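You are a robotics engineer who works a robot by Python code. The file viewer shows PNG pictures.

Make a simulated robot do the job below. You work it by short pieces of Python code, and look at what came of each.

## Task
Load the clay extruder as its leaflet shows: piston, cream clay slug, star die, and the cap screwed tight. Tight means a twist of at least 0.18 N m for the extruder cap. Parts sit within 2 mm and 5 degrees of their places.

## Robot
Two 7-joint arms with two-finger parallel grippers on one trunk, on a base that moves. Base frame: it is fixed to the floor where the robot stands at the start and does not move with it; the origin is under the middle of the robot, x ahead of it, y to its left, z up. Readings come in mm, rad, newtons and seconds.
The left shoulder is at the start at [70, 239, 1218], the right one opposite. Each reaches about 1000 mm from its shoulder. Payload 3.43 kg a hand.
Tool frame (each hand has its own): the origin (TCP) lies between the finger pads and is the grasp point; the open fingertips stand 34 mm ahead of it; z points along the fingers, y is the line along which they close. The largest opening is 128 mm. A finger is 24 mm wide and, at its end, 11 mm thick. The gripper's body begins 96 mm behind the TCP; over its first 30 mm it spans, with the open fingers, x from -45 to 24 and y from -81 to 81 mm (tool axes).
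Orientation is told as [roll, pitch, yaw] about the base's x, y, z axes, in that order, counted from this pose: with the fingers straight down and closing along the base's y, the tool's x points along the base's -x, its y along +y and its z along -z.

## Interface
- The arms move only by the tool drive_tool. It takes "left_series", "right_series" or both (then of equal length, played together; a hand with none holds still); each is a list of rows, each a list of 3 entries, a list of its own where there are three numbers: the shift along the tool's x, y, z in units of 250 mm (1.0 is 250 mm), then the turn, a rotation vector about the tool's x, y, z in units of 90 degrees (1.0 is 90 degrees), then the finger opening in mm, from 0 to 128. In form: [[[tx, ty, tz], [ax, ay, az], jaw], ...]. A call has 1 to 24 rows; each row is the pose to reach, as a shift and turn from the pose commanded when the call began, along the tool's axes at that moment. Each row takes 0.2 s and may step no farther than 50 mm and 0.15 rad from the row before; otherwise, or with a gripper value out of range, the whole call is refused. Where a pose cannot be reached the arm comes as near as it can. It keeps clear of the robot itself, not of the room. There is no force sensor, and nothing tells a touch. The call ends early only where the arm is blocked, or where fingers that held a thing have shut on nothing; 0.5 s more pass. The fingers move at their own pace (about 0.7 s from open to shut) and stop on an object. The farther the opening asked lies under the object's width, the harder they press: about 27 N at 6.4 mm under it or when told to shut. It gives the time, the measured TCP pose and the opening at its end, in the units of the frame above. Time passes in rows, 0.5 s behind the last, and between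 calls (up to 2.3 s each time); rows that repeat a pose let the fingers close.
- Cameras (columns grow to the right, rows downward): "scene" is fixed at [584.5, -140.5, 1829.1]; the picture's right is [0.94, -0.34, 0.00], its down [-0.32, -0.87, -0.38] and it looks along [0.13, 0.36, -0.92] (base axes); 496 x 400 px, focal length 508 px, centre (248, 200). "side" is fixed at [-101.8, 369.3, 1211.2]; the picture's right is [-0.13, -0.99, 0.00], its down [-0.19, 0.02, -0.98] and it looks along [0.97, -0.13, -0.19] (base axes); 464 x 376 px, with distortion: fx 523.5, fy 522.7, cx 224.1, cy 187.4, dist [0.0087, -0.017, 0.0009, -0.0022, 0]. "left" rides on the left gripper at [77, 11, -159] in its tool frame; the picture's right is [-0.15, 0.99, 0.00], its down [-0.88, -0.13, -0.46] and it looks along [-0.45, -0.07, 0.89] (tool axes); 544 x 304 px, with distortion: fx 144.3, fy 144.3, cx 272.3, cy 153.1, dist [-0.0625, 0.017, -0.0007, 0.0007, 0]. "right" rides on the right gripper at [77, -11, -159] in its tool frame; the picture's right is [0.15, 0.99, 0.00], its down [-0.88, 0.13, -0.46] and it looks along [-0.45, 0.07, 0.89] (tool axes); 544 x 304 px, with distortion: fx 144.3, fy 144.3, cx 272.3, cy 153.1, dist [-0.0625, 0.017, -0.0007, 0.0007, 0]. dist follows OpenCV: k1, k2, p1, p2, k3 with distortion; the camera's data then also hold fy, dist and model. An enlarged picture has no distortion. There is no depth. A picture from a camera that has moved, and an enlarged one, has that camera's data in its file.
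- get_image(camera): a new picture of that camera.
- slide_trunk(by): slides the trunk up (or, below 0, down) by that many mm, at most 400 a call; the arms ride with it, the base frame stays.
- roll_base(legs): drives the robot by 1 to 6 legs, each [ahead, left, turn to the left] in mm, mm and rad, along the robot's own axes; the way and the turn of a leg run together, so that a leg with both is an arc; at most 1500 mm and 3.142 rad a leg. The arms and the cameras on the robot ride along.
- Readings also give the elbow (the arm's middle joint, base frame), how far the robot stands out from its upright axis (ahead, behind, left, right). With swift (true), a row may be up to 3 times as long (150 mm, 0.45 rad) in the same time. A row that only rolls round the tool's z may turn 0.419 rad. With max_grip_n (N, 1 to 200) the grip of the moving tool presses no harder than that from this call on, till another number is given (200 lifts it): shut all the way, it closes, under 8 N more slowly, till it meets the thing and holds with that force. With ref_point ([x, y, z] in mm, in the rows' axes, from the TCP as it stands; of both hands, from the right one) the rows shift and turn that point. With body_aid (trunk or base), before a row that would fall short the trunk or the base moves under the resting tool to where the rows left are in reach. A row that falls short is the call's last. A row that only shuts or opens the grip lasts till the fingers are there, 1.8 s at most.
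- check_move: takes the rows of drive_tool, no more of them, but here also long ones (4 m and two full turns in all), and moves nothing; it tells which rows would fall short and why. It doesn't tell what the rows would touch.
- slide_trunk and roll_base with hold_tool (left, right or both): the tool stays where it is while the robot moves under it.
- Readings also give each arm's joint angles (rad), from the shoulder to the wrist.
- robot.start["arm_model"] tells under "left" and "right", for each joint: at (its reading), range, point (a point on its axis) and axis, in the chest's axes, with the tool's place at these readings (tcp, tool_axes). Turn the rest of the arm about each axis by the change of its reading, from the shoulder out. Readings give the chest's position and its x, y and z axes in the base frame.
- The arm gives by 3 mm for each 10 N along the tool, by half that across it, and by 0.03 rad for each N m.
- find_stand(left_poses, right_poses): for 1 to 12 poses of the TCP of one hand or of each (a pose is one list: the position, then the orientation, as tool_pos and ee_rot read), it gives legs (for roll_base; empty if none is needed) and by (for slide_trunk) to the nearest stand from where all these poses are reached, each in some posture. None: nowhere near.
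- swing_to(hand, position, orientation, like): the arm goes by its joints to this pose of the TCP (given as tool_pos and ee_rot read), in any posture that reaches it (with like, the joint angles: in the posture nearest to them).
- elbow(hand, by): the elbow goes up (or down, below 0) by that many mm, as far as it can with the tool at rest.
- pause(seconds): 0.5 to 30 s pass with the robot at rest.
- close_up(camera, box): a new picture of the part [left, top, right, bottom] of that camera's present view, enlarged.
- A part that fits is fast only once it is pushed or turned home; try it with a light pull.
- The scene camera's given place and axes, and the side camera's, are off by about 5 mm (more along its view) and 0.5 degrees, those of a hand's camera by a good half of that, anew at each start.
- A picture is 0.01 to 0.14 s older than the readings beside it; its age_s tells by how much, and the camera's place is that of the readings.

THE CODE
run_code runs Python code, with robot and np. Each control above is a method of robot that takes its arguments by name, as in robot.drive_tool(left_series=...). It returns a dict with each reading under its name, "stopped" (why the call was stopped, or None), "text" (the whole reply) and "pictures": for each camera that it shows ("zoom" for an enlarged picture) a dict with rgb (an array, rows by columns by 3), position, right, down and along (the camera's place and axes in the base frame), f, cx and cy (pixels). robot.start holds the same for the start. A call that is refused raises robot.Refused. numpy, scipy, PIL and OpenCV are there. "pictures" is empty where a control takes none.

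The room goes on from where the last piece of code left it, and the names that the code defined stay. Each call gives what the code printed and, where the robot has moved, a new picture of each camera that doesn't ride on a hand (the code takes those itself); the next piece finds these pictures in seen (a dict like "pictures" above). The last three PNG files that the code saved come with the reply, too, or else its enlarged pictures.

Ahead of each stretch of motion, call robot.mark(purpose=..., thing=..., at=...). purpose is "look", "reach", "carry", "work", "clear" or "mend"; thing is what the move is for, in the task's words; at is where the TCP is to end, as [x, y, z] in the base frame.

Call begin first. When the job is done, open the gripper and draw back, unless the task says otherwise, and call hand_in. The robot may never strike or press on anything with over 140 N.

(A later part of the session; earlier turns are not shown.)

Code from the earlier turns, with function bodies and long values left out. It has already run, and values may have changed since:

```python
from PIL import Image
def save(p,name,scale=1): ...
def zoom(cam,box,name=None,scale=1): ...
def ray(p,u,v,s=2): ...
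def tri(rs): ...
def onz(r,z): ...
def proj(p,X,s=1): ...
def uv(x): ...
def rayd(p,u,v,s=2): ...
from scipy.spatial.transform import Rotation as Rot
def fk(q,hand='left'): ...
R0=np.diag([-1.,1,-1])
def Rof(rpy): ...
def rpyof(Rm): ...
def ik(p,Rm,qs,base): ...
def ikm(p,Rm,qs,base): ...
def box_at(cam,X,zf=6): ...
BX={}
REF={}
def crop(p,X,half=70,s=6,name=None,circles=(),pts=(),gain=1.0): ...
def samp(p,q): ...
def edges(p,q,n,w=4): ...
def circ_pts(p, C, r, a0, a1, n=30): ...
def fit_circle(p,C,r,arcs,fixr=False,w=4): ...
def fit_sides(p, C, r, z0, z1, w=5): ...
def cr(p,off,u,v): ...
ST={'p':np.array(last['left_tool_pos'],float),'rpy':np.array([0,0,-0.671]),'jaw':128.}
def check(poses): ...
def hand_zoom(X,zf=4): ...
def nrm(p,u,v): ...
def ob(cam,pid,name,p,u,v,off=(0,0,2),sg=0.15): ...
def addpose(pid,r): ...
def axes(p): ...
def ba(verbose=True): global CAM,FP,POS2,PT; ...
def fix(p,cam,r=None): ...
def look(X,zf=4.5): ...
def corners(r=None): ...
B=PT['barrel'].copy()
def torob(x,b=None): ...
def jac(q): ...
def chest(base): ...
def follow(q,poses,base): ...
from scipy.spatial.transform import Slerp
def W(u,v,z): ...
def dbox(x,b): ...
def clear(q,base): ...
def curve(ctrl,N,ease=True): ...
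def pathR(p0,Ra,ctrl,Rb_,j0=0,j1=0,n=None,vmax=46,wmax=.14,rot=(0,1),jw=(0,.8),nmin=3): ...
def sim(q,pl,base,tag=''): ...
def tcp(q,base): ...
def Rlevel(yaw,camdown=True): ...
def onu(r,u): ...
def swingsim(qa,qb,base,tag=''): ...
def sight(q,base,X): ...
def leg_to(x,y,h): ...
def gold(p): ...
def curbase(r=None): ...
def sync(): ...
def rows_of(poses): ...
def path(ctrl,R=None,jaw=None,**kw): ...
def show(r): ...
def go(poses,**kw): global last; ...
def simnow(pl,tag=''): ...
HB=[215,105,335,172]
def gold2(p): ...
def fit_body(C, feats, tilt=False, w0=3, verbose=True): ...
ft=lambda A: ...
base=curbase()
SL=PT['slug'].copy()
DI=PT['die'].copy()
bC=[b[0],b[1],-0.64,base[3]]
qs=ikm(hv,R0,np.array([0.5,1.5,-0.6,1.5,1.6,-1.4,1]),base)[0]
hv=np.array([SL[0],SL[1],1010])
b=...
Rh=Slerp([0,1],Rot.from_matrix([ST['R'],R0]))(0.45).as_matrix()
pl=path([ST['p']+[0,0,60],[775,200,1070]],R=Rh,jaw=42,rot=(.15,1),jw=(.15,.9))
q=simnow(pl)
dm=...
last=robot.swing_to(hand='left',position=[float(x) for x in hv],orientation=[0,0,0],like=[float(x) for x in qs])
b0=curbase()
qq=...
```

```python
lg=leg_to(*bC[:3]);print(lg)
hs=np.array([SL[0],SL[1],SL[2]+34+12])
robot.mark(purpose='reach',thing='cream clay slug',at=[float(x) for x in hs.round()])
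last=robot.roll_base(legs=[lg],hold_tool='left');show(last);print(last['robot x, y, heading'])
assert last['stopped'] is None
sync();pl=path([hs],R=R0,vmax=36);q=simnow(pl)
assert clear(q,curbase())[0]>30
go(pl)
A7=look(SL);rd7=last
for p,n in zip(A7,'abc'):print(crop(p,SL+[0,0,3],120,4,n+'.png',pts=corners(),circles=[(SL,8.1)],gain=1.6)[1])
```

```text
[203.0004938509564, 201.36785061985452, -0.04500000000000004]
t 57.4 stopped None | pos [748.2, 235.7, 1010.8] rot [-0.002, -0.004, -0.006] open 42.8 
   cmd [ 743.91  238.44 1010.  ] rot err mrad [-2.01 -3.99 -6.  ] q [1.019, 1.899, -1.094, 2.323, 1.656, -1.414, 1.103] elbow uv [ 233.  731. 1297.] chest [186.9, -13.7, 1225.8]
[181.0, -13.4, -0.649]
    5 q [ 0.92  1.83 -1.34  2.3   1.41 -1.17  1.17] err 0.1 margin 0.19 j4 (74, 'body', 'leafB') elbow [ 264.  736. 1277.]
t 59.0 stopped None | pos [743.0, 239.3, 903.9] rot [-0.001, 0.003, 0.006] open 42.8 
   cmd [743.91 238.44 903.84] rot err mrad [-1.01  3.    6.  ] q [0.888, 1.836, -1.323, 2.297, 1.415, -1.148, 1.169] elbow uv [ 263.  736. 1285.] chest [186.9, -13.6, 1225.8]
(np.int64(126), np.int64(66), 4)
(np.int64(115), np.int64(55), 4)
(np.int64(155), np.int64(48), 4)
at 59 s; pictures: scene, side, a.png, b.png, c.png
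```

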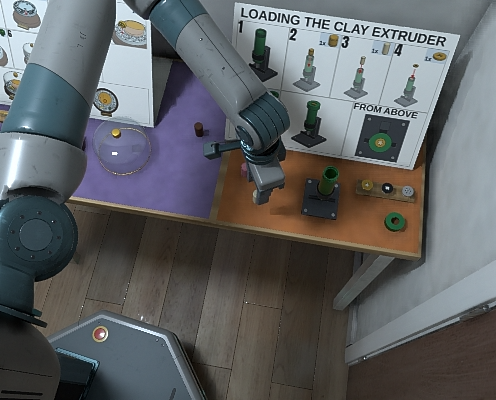

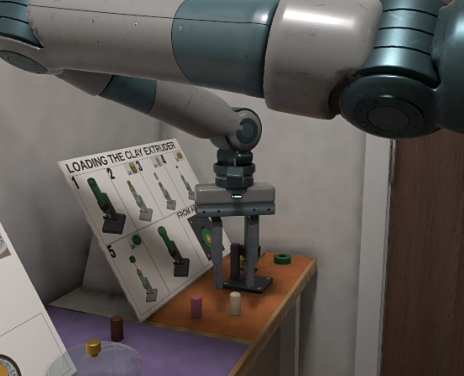

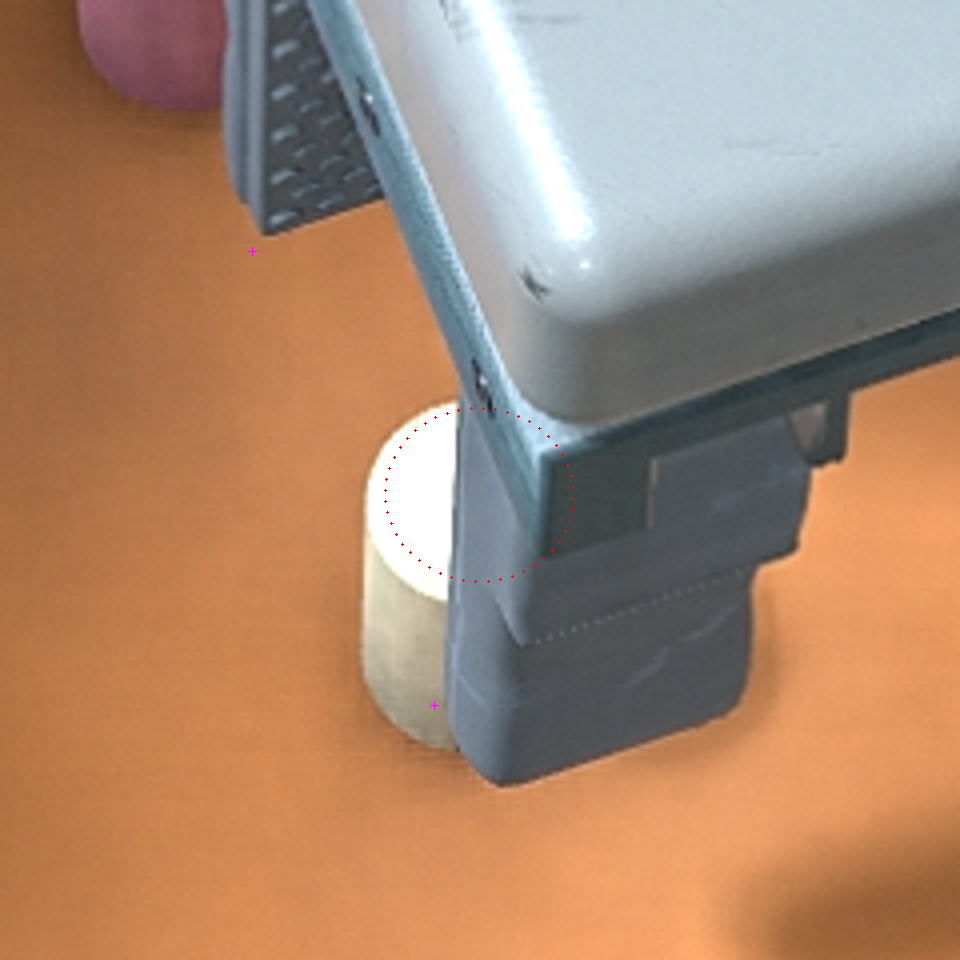

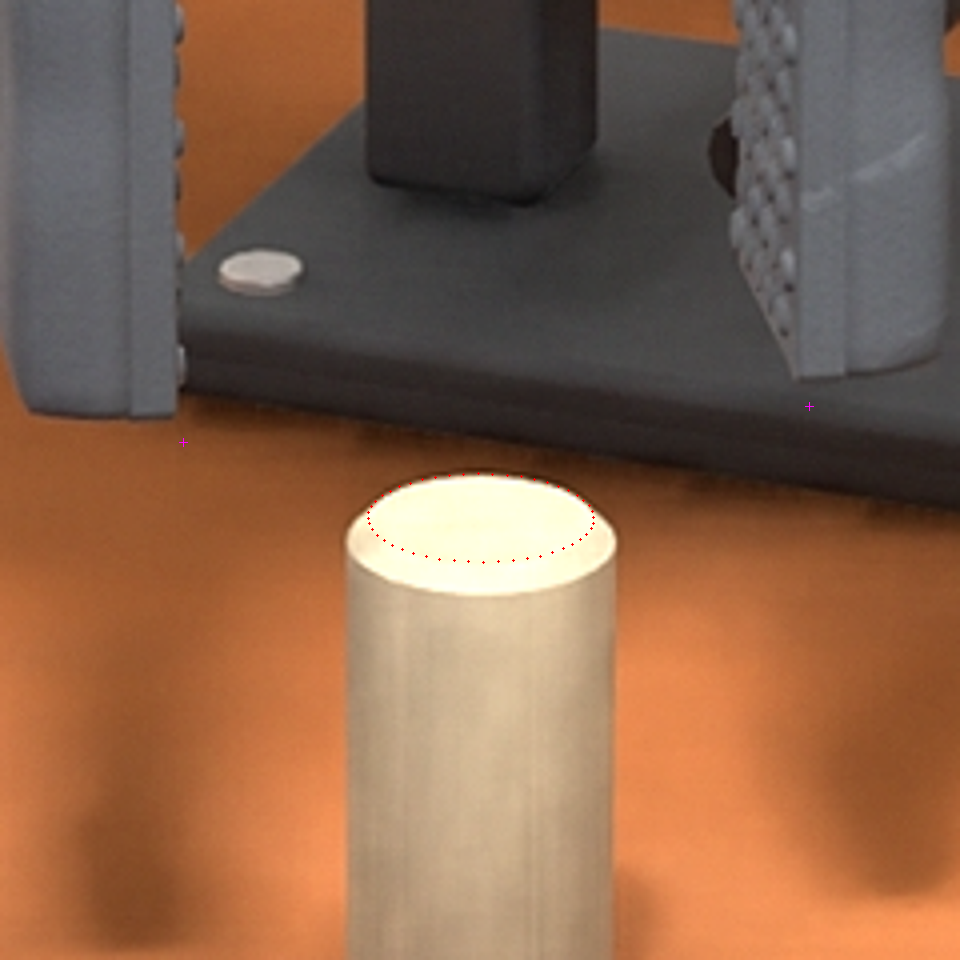

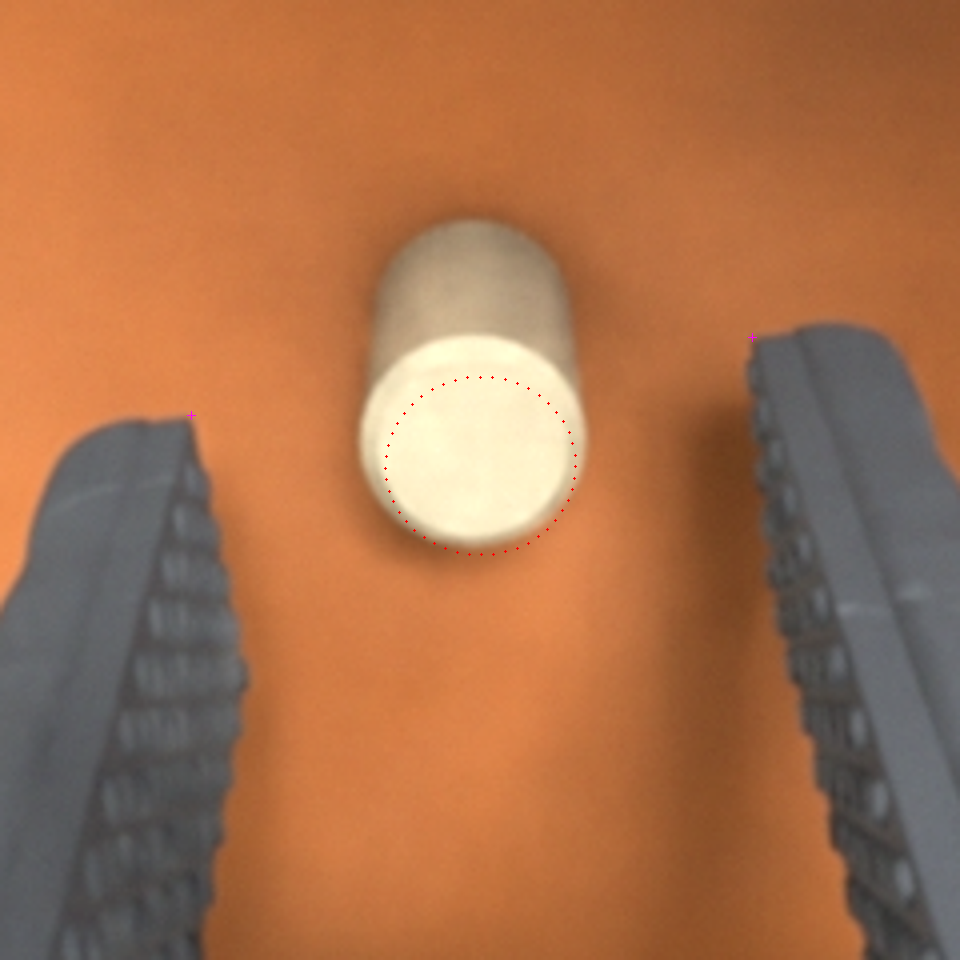

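```python
def tcp_from(obs,Rt,op):
    # obs: (ray, sign y, sign x) of fingertip corners
    rs=[(o-Rt@[FP[0]*sx,sy*(op/2+FP[1]),FP[2]],d) for (o,d),sy,sx in obs];return tri(rs)
Rt=Rof([0.0005,0.0033,0.006])
tv,er=tcp_from([(cr(A7[0],(126,66,4),264,237),1,1),(cr(A7[1],(115,55,4),175,417),1,1),(cr(A7[1],(115,55,4),797,379),-1,1)],Rt,last['left_opening']);print(tv,er,tv-last['left_tool_pos'])
ST['p']=tv;ST['R']=Rt
g=np.array([SL[0],SL[1],SL[2]+34-20])
robot.mark(purpose='reach',thing='cream clay slug',at=[float(x) for x in g.round(1)])
pl=path([g+[0,0,18],g],R=R0,jaw=30,n=4)
go(pl+[(g,R0,24),(g,R0,13.5)])
K1=fix(zoom('left',HB,'a.png',2),'left')
assert 16<last['left_opening']<20.5
hb=np.array([B[0],B[1],B[2]+(g[2]-820.8)+5])
robot.mark(purpose='carry',thing='cream clay slug',at=[float(x) for x in hb.round(1)])
go(path([g+[0,0,15]],n=2))
K2=fix(zoom('left',HB,'b.png',2),'left');K3=fix(zoom('side',box_at('side',SL),'c.png',2),'side')
```

```text
[744.26 239.73 905.35] [np.float64(0.19128919631347113), np.float64(0.06379160422455026), np.float64(0.2357618808326301)] [1.26 0.43 1.45]
t 60.7 stopped None | pos [742.8, 238.0, 870.3] rot [0.003, 0.0, -0.004] open 17.7 
   cmd [743.91 238.44 871.84] rot err mrad [ 3.   -0.01 -4.  ] q [0.846, 1.791, -1.375, 2.274, 1.33, -1.086, 1.206] elbow uv [ 276.  735. 1273.] chest [187.1, -13.6, 1225.8]
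t 61.6 stopped None | pos [743.0, 237.5, 884.0] rot [0.003, 0.0, -0.004] open 17.7 
   cmd [743.91 238.44 886.84] rot err mrad [ 3.   -0.01 -4.  ] q [0.857, 1.806, -1.346, 2.286, 1.365, -1.114, 1.192] elbow uv [ 272.  736. 1279.] chest [187.0, -13.6, 1225.8]
at 62 s; pictures: scene, side, a.png, b.png, c.png
```

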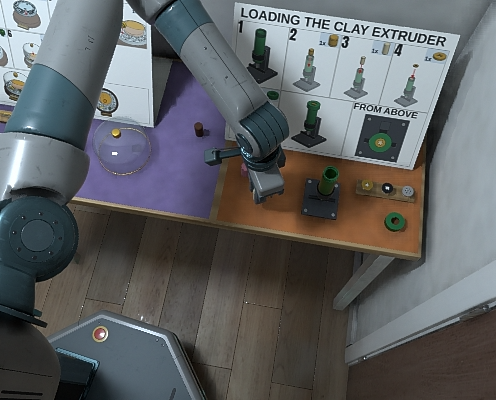

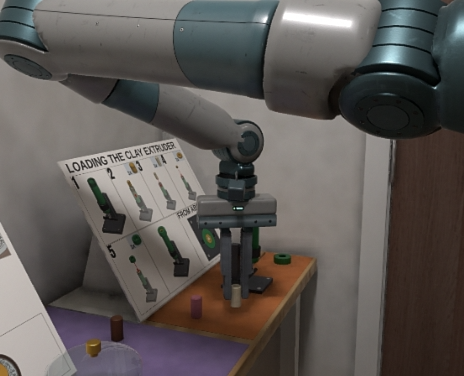

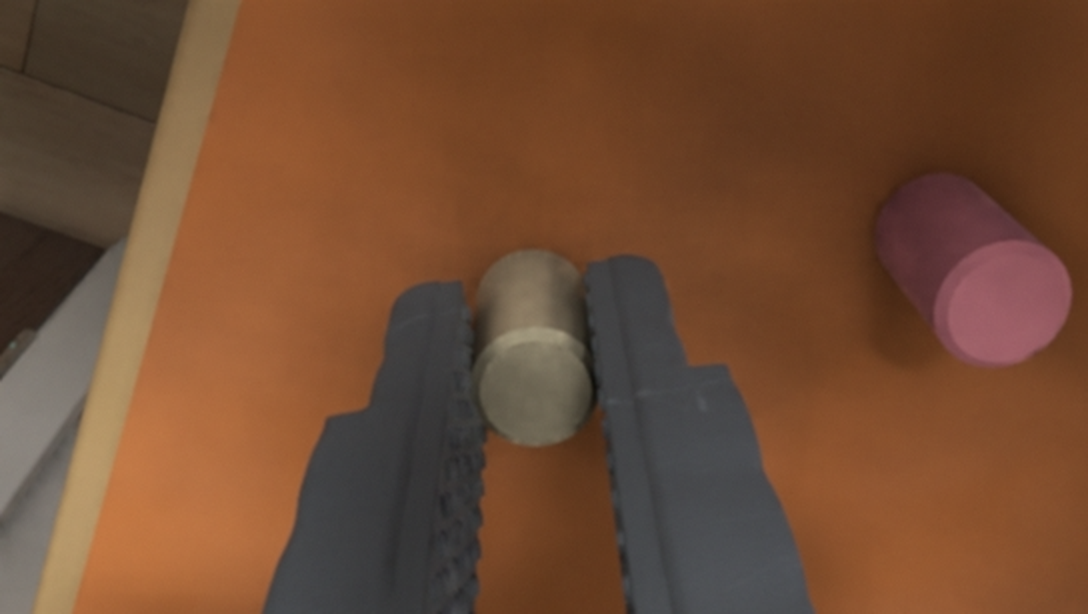

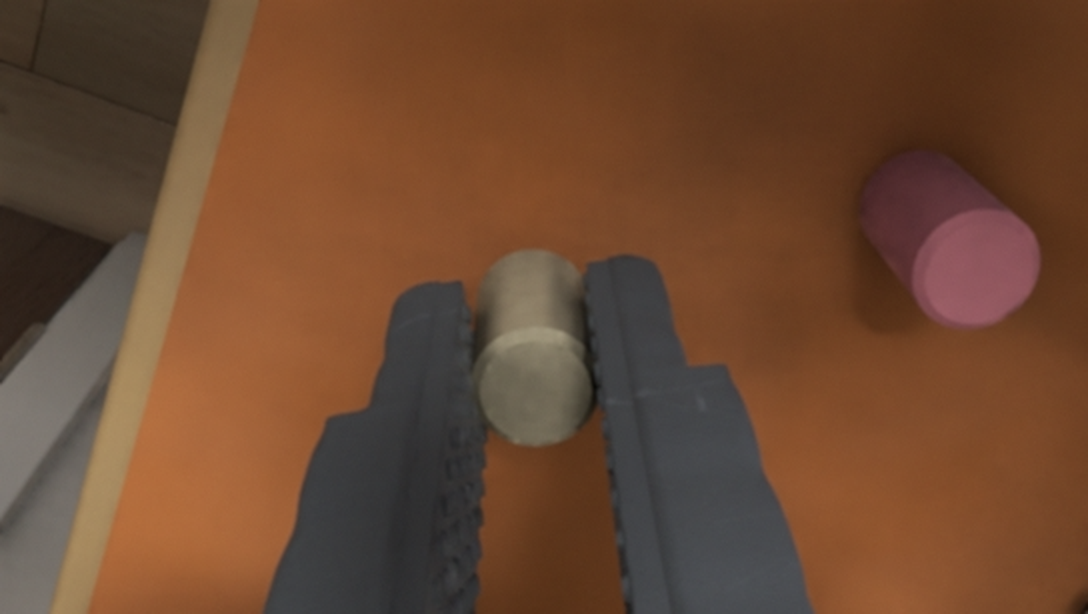

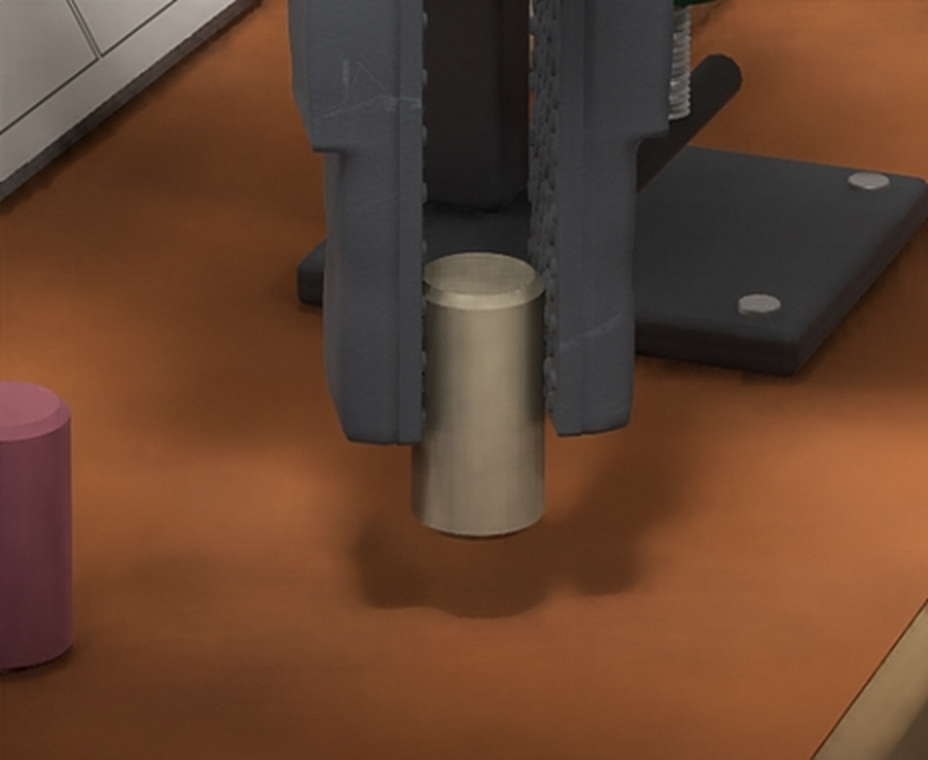

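```python
pl=path([[SL[0],SL[1],960],[SL[0]+5,SL[1],1062],[B[0],B[1],1064],hb],vmax=30)
assert all(p[0][2]>hb[2]-.1 for p in pl if p[0][0]>810);simnow(pl)
go(pl)
A8=look(B+[0,0,15]);rd8=last
top=ST['p']-[0,0,14]
for p,n in zip(A8,'abc'):print(crop(p,B+[0,0,18],100,5,n+'.png',circles=[(top,8.1),(top-[0,0,35.5],9.6),(B,14.5,(0,0,255))],gain=1.4)[1])
```

```text
12 q [ 0.98  1.56 -0.87  1.95  1.61 -1.68  1.04] err 0.1 margin 0.20 j4 (73, 'body', 'leafB') elbow [ 355.  730. 1225.]
t 64.6 stopped None | pos [865.4, 185.1, 1024.5] rot [0.005, 0.0, -0.004] open 17.9 
   cmd [ 868.87  186.47 1026.89] rot err mrad [ 5.   -0.01 -4.  ] q [1.002, 1.573, -0.897, 1.972, 1.609, -1.669, 1.045] elbow uv [ 353.  730. 1230.] chest [186.1, -13.6, 1226.0]
(np.int64(149), np.int64(84), 5)
(np.int64(134), np.int64(74), 5)
(np.int64(174), np.int64(73), 5)
at 65 s; pictures: scene, side, a.png, b.png, c.png
```

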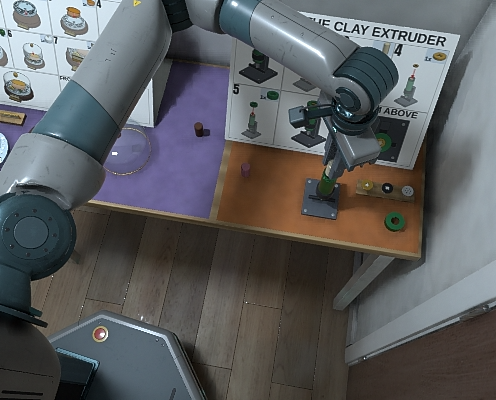

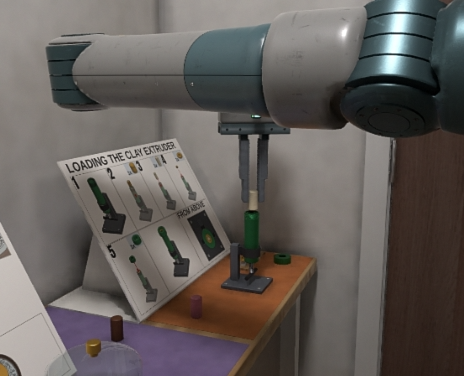

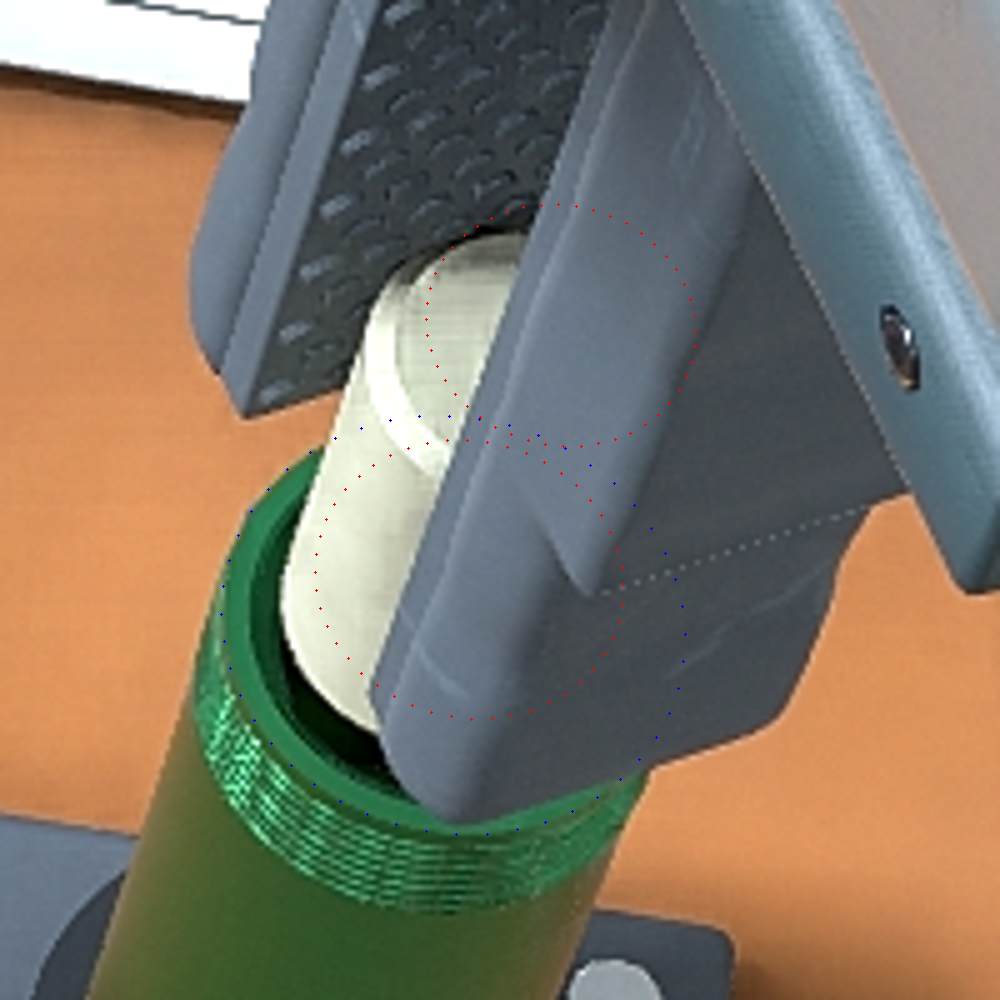

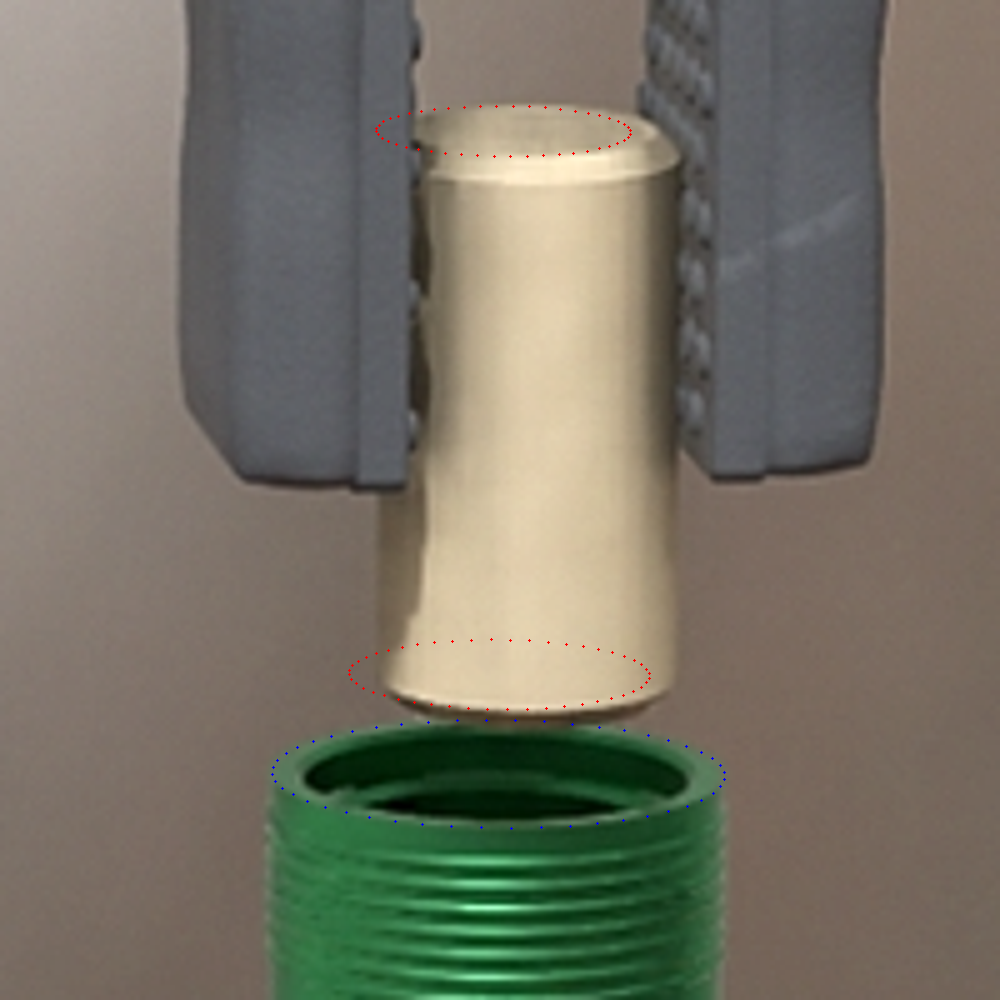

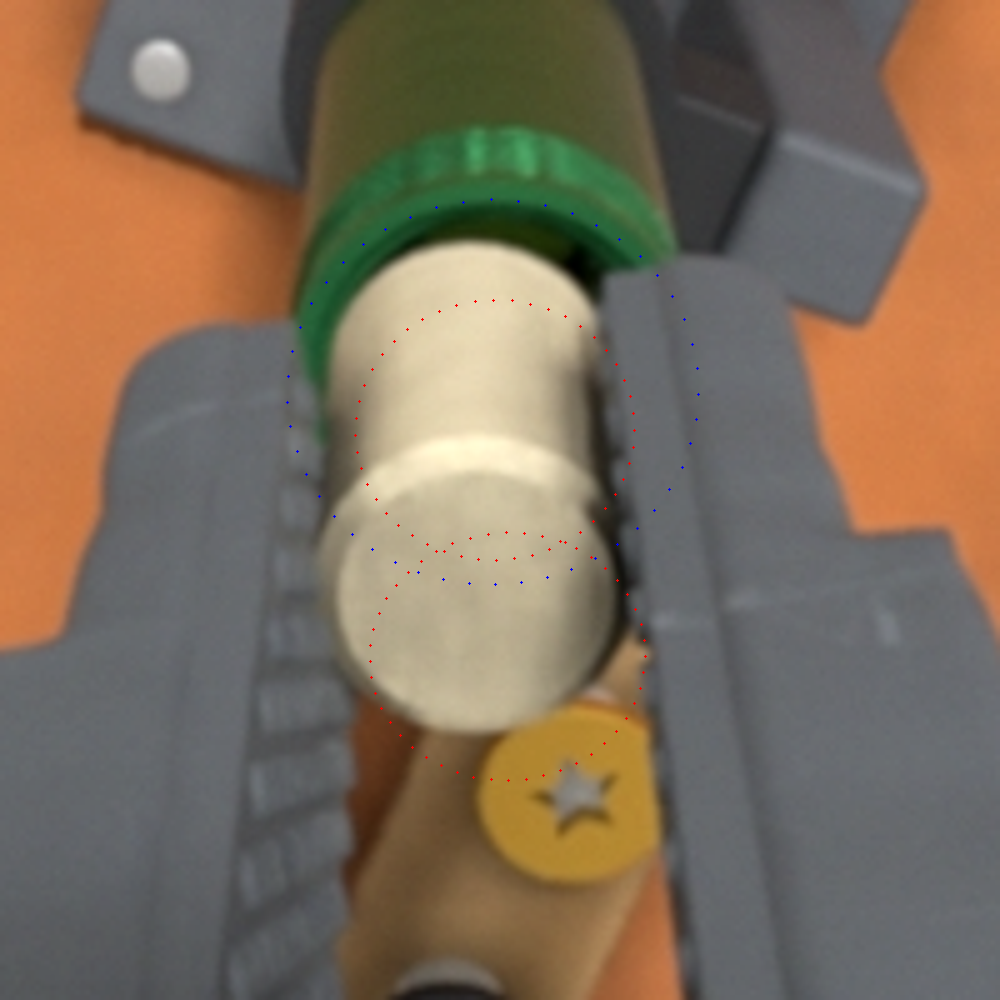

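```python
fs=lambda A:[(A[0],'side',9.6,-6,-33,-1),(A[0],'arc',-35.5,9.6,190,265),(A[0],'arc',-1.5,9.6,-85,-25),(A[1],'side',9.6,-24,-34,-1),(A[1],'side',9.6,-24,-34,1),(A[1],'side',9.6,-3,-12,1),(A[1],'arc',-35.5,9.6,130,230),(A[1],'arc',0,8.1,-40,50)]
x=fit_body(top+[-1.7,-1.5,0],fs(A8));print(x,x[:3]-B)
xt=fit_body(x[:3],fs(A8),tilt=True);print(xt,xt[:3]-B)
for p,n in zip(A8[:2],'ab'):crop(p,B+[0,0,18],100,5,n+'.png',circles=[(x[:3],8.1),(x[:3]-[0,0,1.5],9.6,(0,255,0)),(x[:3]-[0,0,35.5],9.6),(B,14.5,(0,0,255))],gain=1.4)
Rt=Rof([0.004,0,-0.004])
tv,er=tcp_from([(cr(A8[0],(149,84,5),245,420),1,1),(cr(A8[1],(134,74,5),405,489),1,1),(cr(A8[1],(134,74,5),713,479),-1,1)],Rt,last['left_opening']);print(tv,er,tv-last['left_tool_pos'],tv-ST['p'])
```

```text
res px [(0.07, 0.2), (-0.14, 0.09), (0.39, 0.26), (-0.07, 0.13), (-0.34, 0.34), (0.05, 0.33), (-0.06, 0.08), (-0.19, 0.28)]
[ 865.99  185.21 1013.39    0.      0.  ] [-2.88 -1.26 42.53]
   res px [(0.1, 0.15), (-0.11, 0.12), (0.15, 0.31), (0.1, 0.15), (-0.25, 0.33), (-0.18, 0.33), (-0.09, 0.1), (-0.21, 0.27)]
[ 865.97  185.08 1013.39    0.63   -0.06] [-2.9  -1.38 42.54]
[ 866.34  185.13 1026.9 ] [np.float64(0.12264516753612548), np.float64(0.03308216483021909), np.float64(0.1120376161176869)] [0.94 0.03 2.4 ] [-2.53 -1.33  0.  ]
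at 65 s; pictures: a.png, b.png
```

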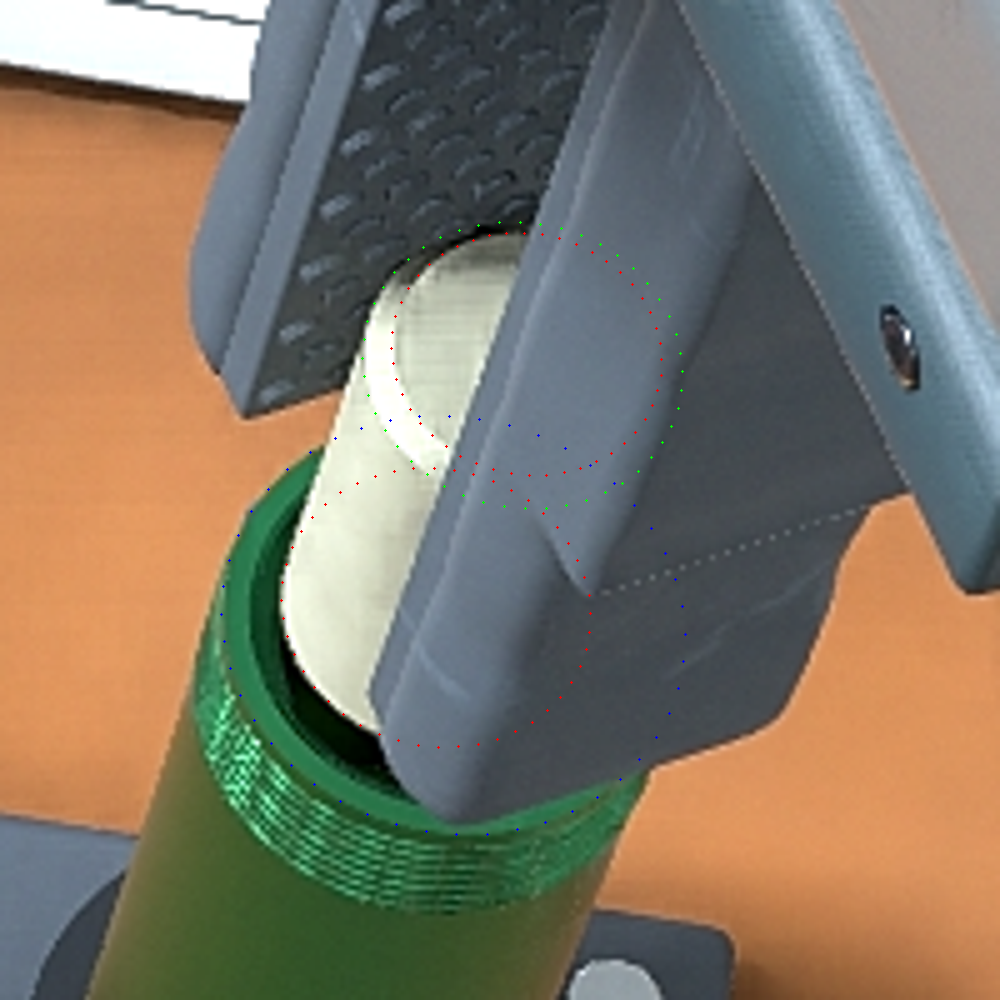

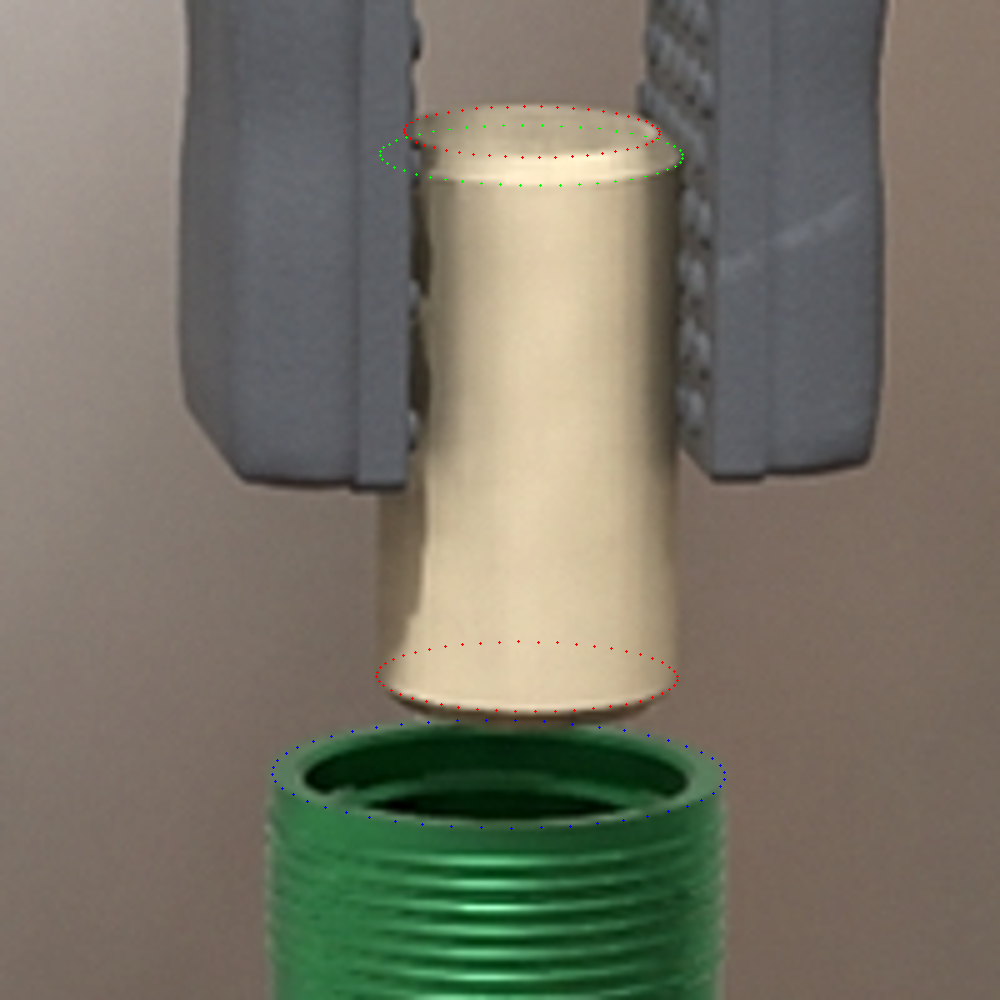

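```python
ST['p']=tv.copy();ST['R']=Rt
d=np.array([2.85,1.25,0]);p0=ST['p'].copy();R1=Rof([0.001,0,-0.002])
robot.mark(purpose='carry',thing='cream clay slug',at=[float(x) for x in (p0+d-[0,0,20]).round(1)])
go([(p0+d-[0,0,k],R1,ST['jaw']) for k in (1,4,8,13,17.5,20)])
A9=look(B+[0,0,15]);rd9=last
x=fit_body(B+[0,0,22.5],[(A9[0],'side',9.6,-4,-16,-1),(A9[0],'arc',-1.5,9.6,-85,-25),(A9[1],'side',9.6,-3,-12,1),(A9[1],'arc',0,8.1,-40,50)]);print(x[:3]-B)
a=crop(A9[0],B+[0,0,12],80,4,gain=1.4)[0];b=crop(A9[1],B+[0,0,12],80,4,gain=1.4)[0];Image.fromarray(np.hstack([a,b])).save('a.png')
if np.abs(x[:3]-B-[0,0,22.5]).max()<1.2:
    robot.mark(purpose='clear',thing='cream clay slug',at=[float(x) for x in ST['p'].round(1)])
    go([(ST['p'],ST['R'],34)])
    A10=look(B+[0,0,15]);rd10=last
    a,o1=crop(A10[0],B+[0,0,3],100,4,'b.png',gain=1.4);b,o2=crop(A10[1],B+[0,0,3],100,4,'c.png',gain=1.4);print(o1,o2)
```

```text
t 66.1 stopped None | pos [869.8, 186.6, 1006.1] rot [0.005, 0.002, -0.004] open 17.9 
   cmd [ 869.19  186.38 1006.9 ] rot err mrad [ 4.01  1.99 -2.  ] q [0.969, 1.573, -0.922, 1.965, 1.587, -1.616, 1.038] elbow uv [ 349.  733. 1226.] chest [186.0, -13.5, 1226.0]
   res px [(-0.05, 0.19), (0.25, 0.32), (-0.13, 0.47), (-0.03, 0.11)]
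[ 0.33 -0.81 22.1 ]
t 66.6 stopped None | pos [869.0, 184.9, 1005.2] rot [-0.007, -0.004, -0.002] open 34.0 
   cmd [ 869.19  186.38 1006.9 ] rot err mrad [-8.01 -3.98 -0.02] q [0.969, 1.58, -0.923, 1.967, 1.592, -1.6, 1.033] elbow uv [ 349.  729. 1226.] chest [186.0, -13.6, 1226.0]
(np.int64(141), np.int64(105), 4) (np.int64(134), np.int64(120), 4)
at 67 s; pictures: scene, side, a.png, b.png, c.png
```

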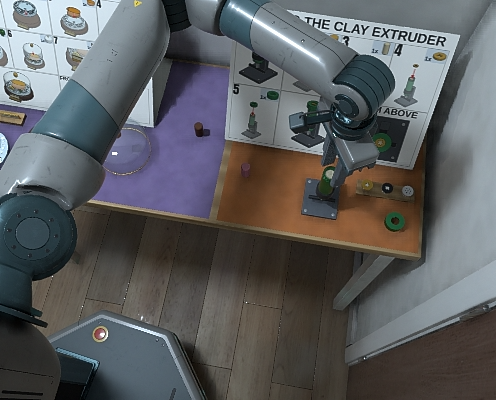

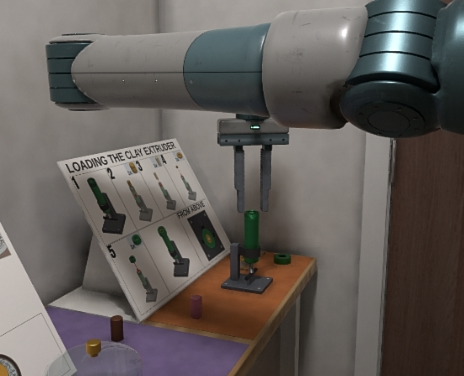

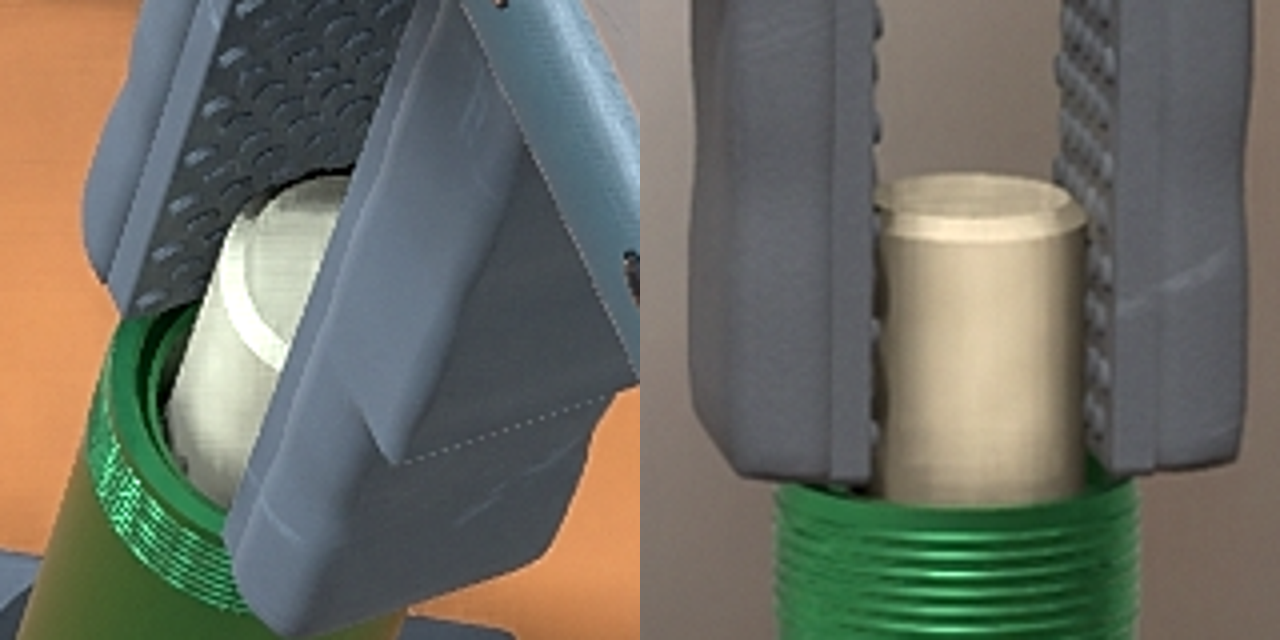

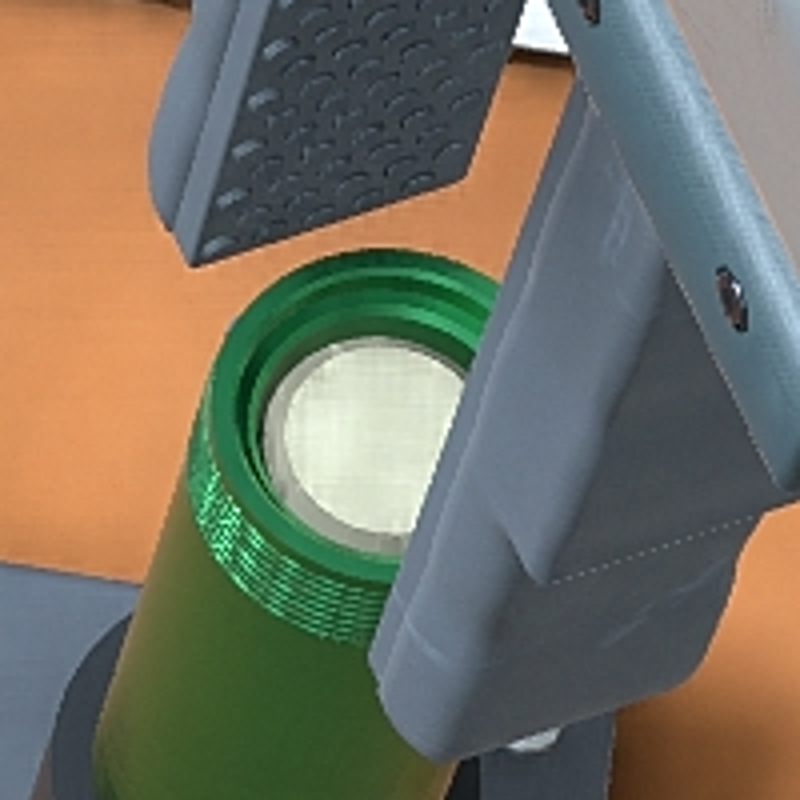

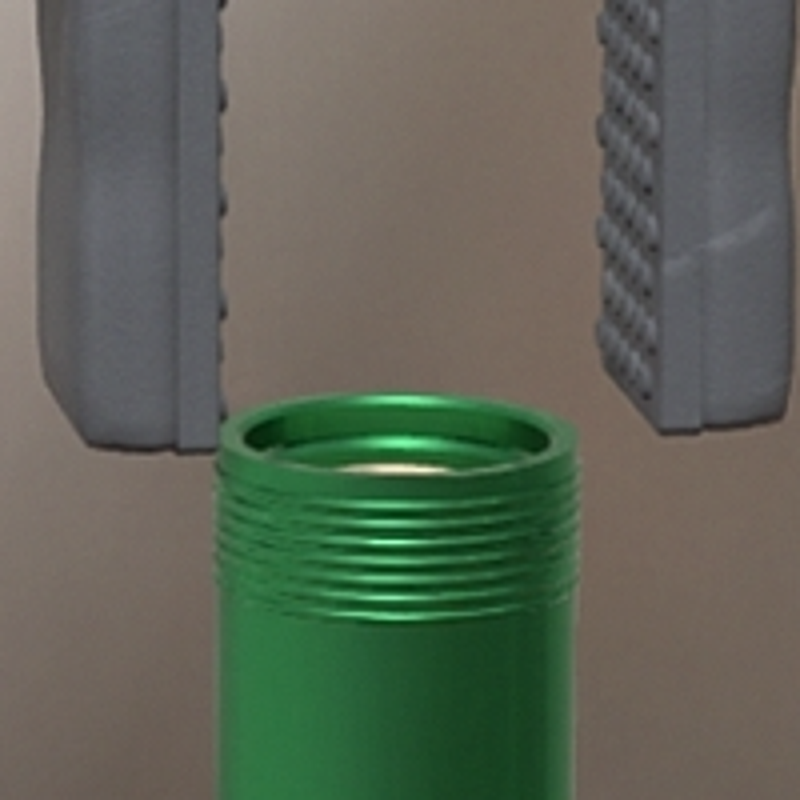

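```python
x=fit_body(B+[0,0,-4.3],[(A10[0],'arc',0,8.1,-170,-30),(A10[1],'arc',0,8.1,-20,20)]);print('slug top',x[:3]-B)
Ds=fix(zoom('side',BX['die','side']),'side');Dc=fix(REF['die','scene'],'scene')
print(crop(Ds,DI,45,10,'a.png',circles=[(DI,11.6),(DI-[0,0,4],11.6,(0,255,0))],gain=1.8)[1])
print(crop(Dc,DI,45,10,'b.png',circles=[(DI,11.6),(DI-[0,0,3.6],12,(0,255,0))],gain=1.4)[1])
A11=look(B+[0,0,15]);print(crop(A11[1],B+[0,0,3],100,4,'c.png',gain=1.4,circles=[(B-[0,0,2.5],12.4)])[1])
```

```text
res px [(0.0, 0.14), (-0.01, 0.17)]
slug top [ 0.16 -0.05 -4.48]
(np.int64(189), np.int64(146), 10)
(np.int64(202), np.int64(152), 10)
(np.int64(134), np.int64(120), 4)
at 67 s; pictures: a.png, b.png, c.png
```

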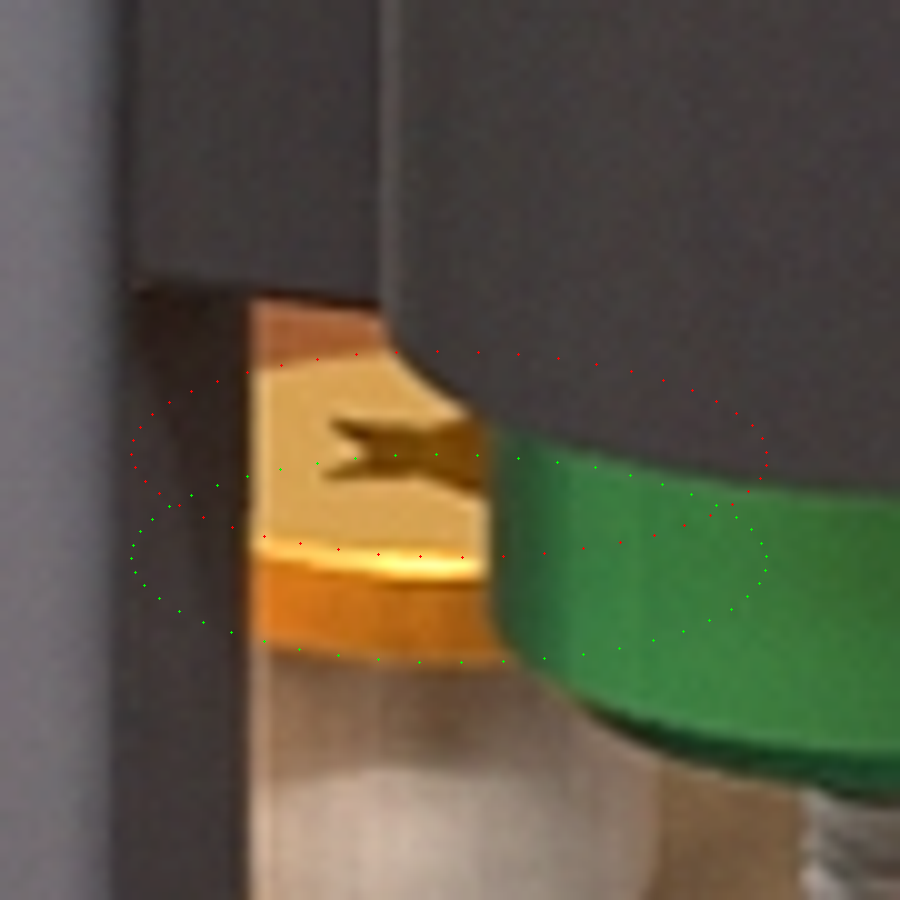

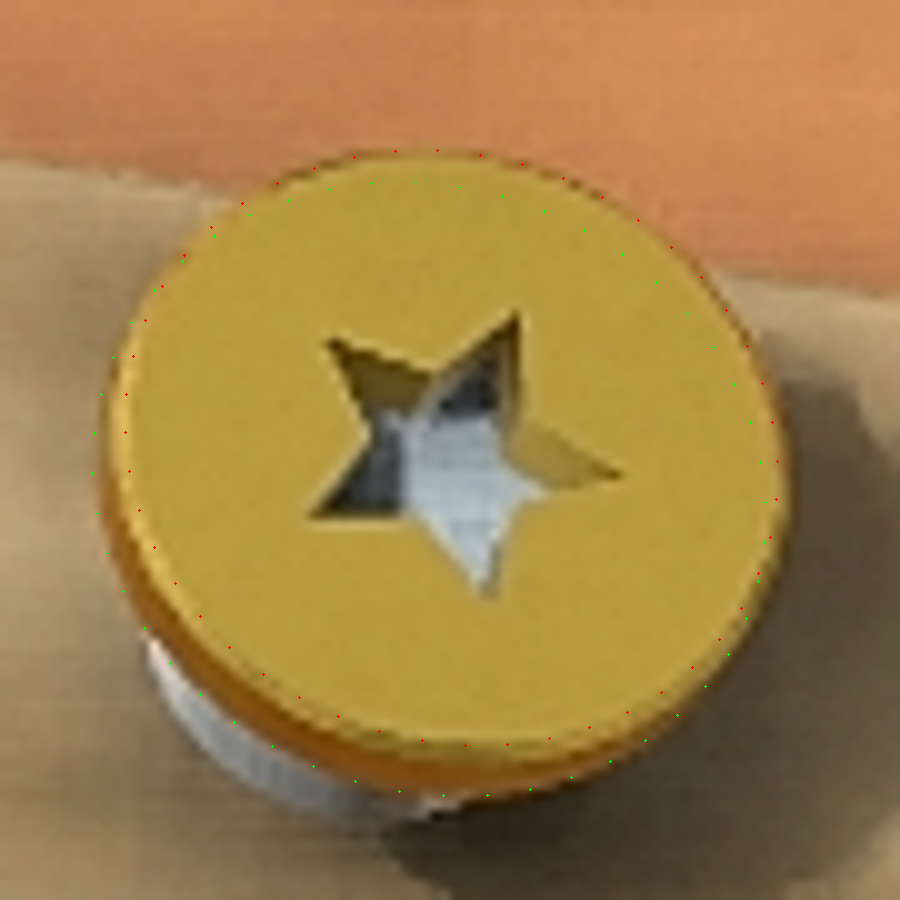

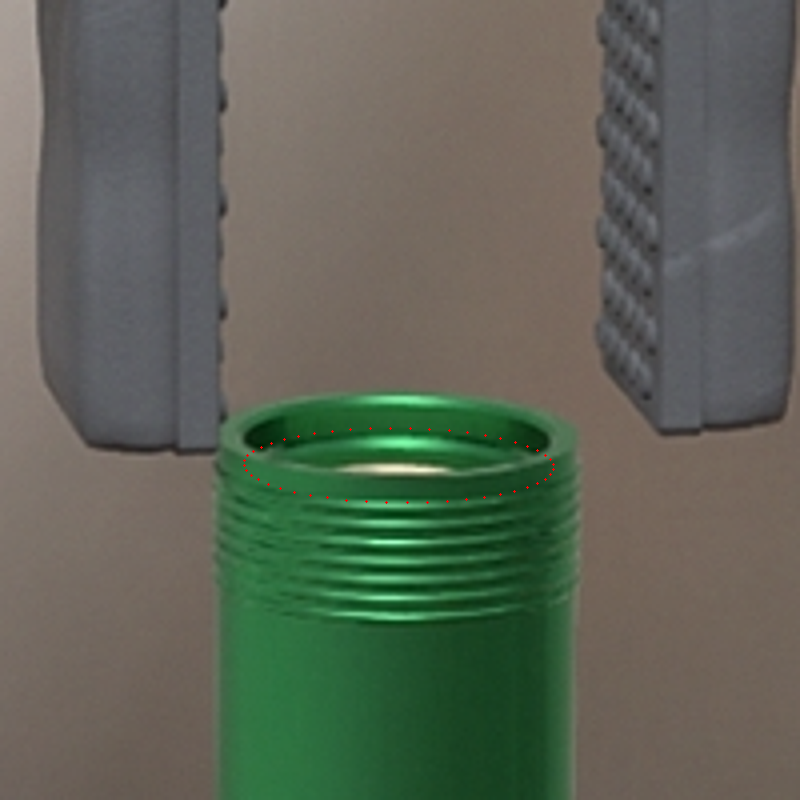

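```python
hd=DI+[0,0,34+6];ST['R']=Rof([0.001,0,-0.003])
robot.mark(purpose='reach',thing='star die',at=[float(x) for x in hd.round(1)])
pl=path([ST['p']+[5,0,28],[DI[0],DI[1],1035],[DI[0],DI[1],950],hd],R=R0,jaw=54,vmax=34,jw=(.1,.6));simnow(pl);print(np.array([p[0] for p in pl]).round())
go(pl)
A12=look(DI+[0,0,5]);rd12=last
for p,n in zip(A12,'abc'):print(crop(p,DI+[0,0,3],125,4,n+'.png',pts=corners(),circles=[(DI,11.5)],gain=1.6)[1])
```

```text
10 q [ 0.86  1.35 -0.97  1.54  1.43 -1.47  0.8 ] err 0.0 margin 0.26 j6 (6, 'body', 'leafB') elbow [ 423.  704. 1157.]
[[ 872.  186. 1014.]
 [ 890.  186. 1027.]
 [ 920.  185. 1027.]
 [ 948.  185. 1014.]
 [ 965.  185.  989.]
 [ 971.  184.  959.]
 [ 973.  184.  929.]
 [ 973.  184.  903.]
 [ 973.  184.  888.]
 [ 973.  184.  883.]]
t 69.0 stopped None | pos [975.0, 183.3, 881.9] rot [-0.006, -0.003, -0.004] open 54.6 
   cmd [973.37 184.42 883.  ] rot err mrad [-6.01 -2.99 -4.01] q [0.89, 1.353, -1.012, 1.538, 1.436, -1.449, 0.798] elbow uv [ 418.  702. 1163.] chest [186.5, -13.8, 1225.5]
(np.int64(118), np.int64(68), 4)
(np.int64(106), np.int64(64), 4)
(np.int64(150), np.int64(37), 4)
at 69 s; pictures: scene, side, a.png, b.png, c.png
```

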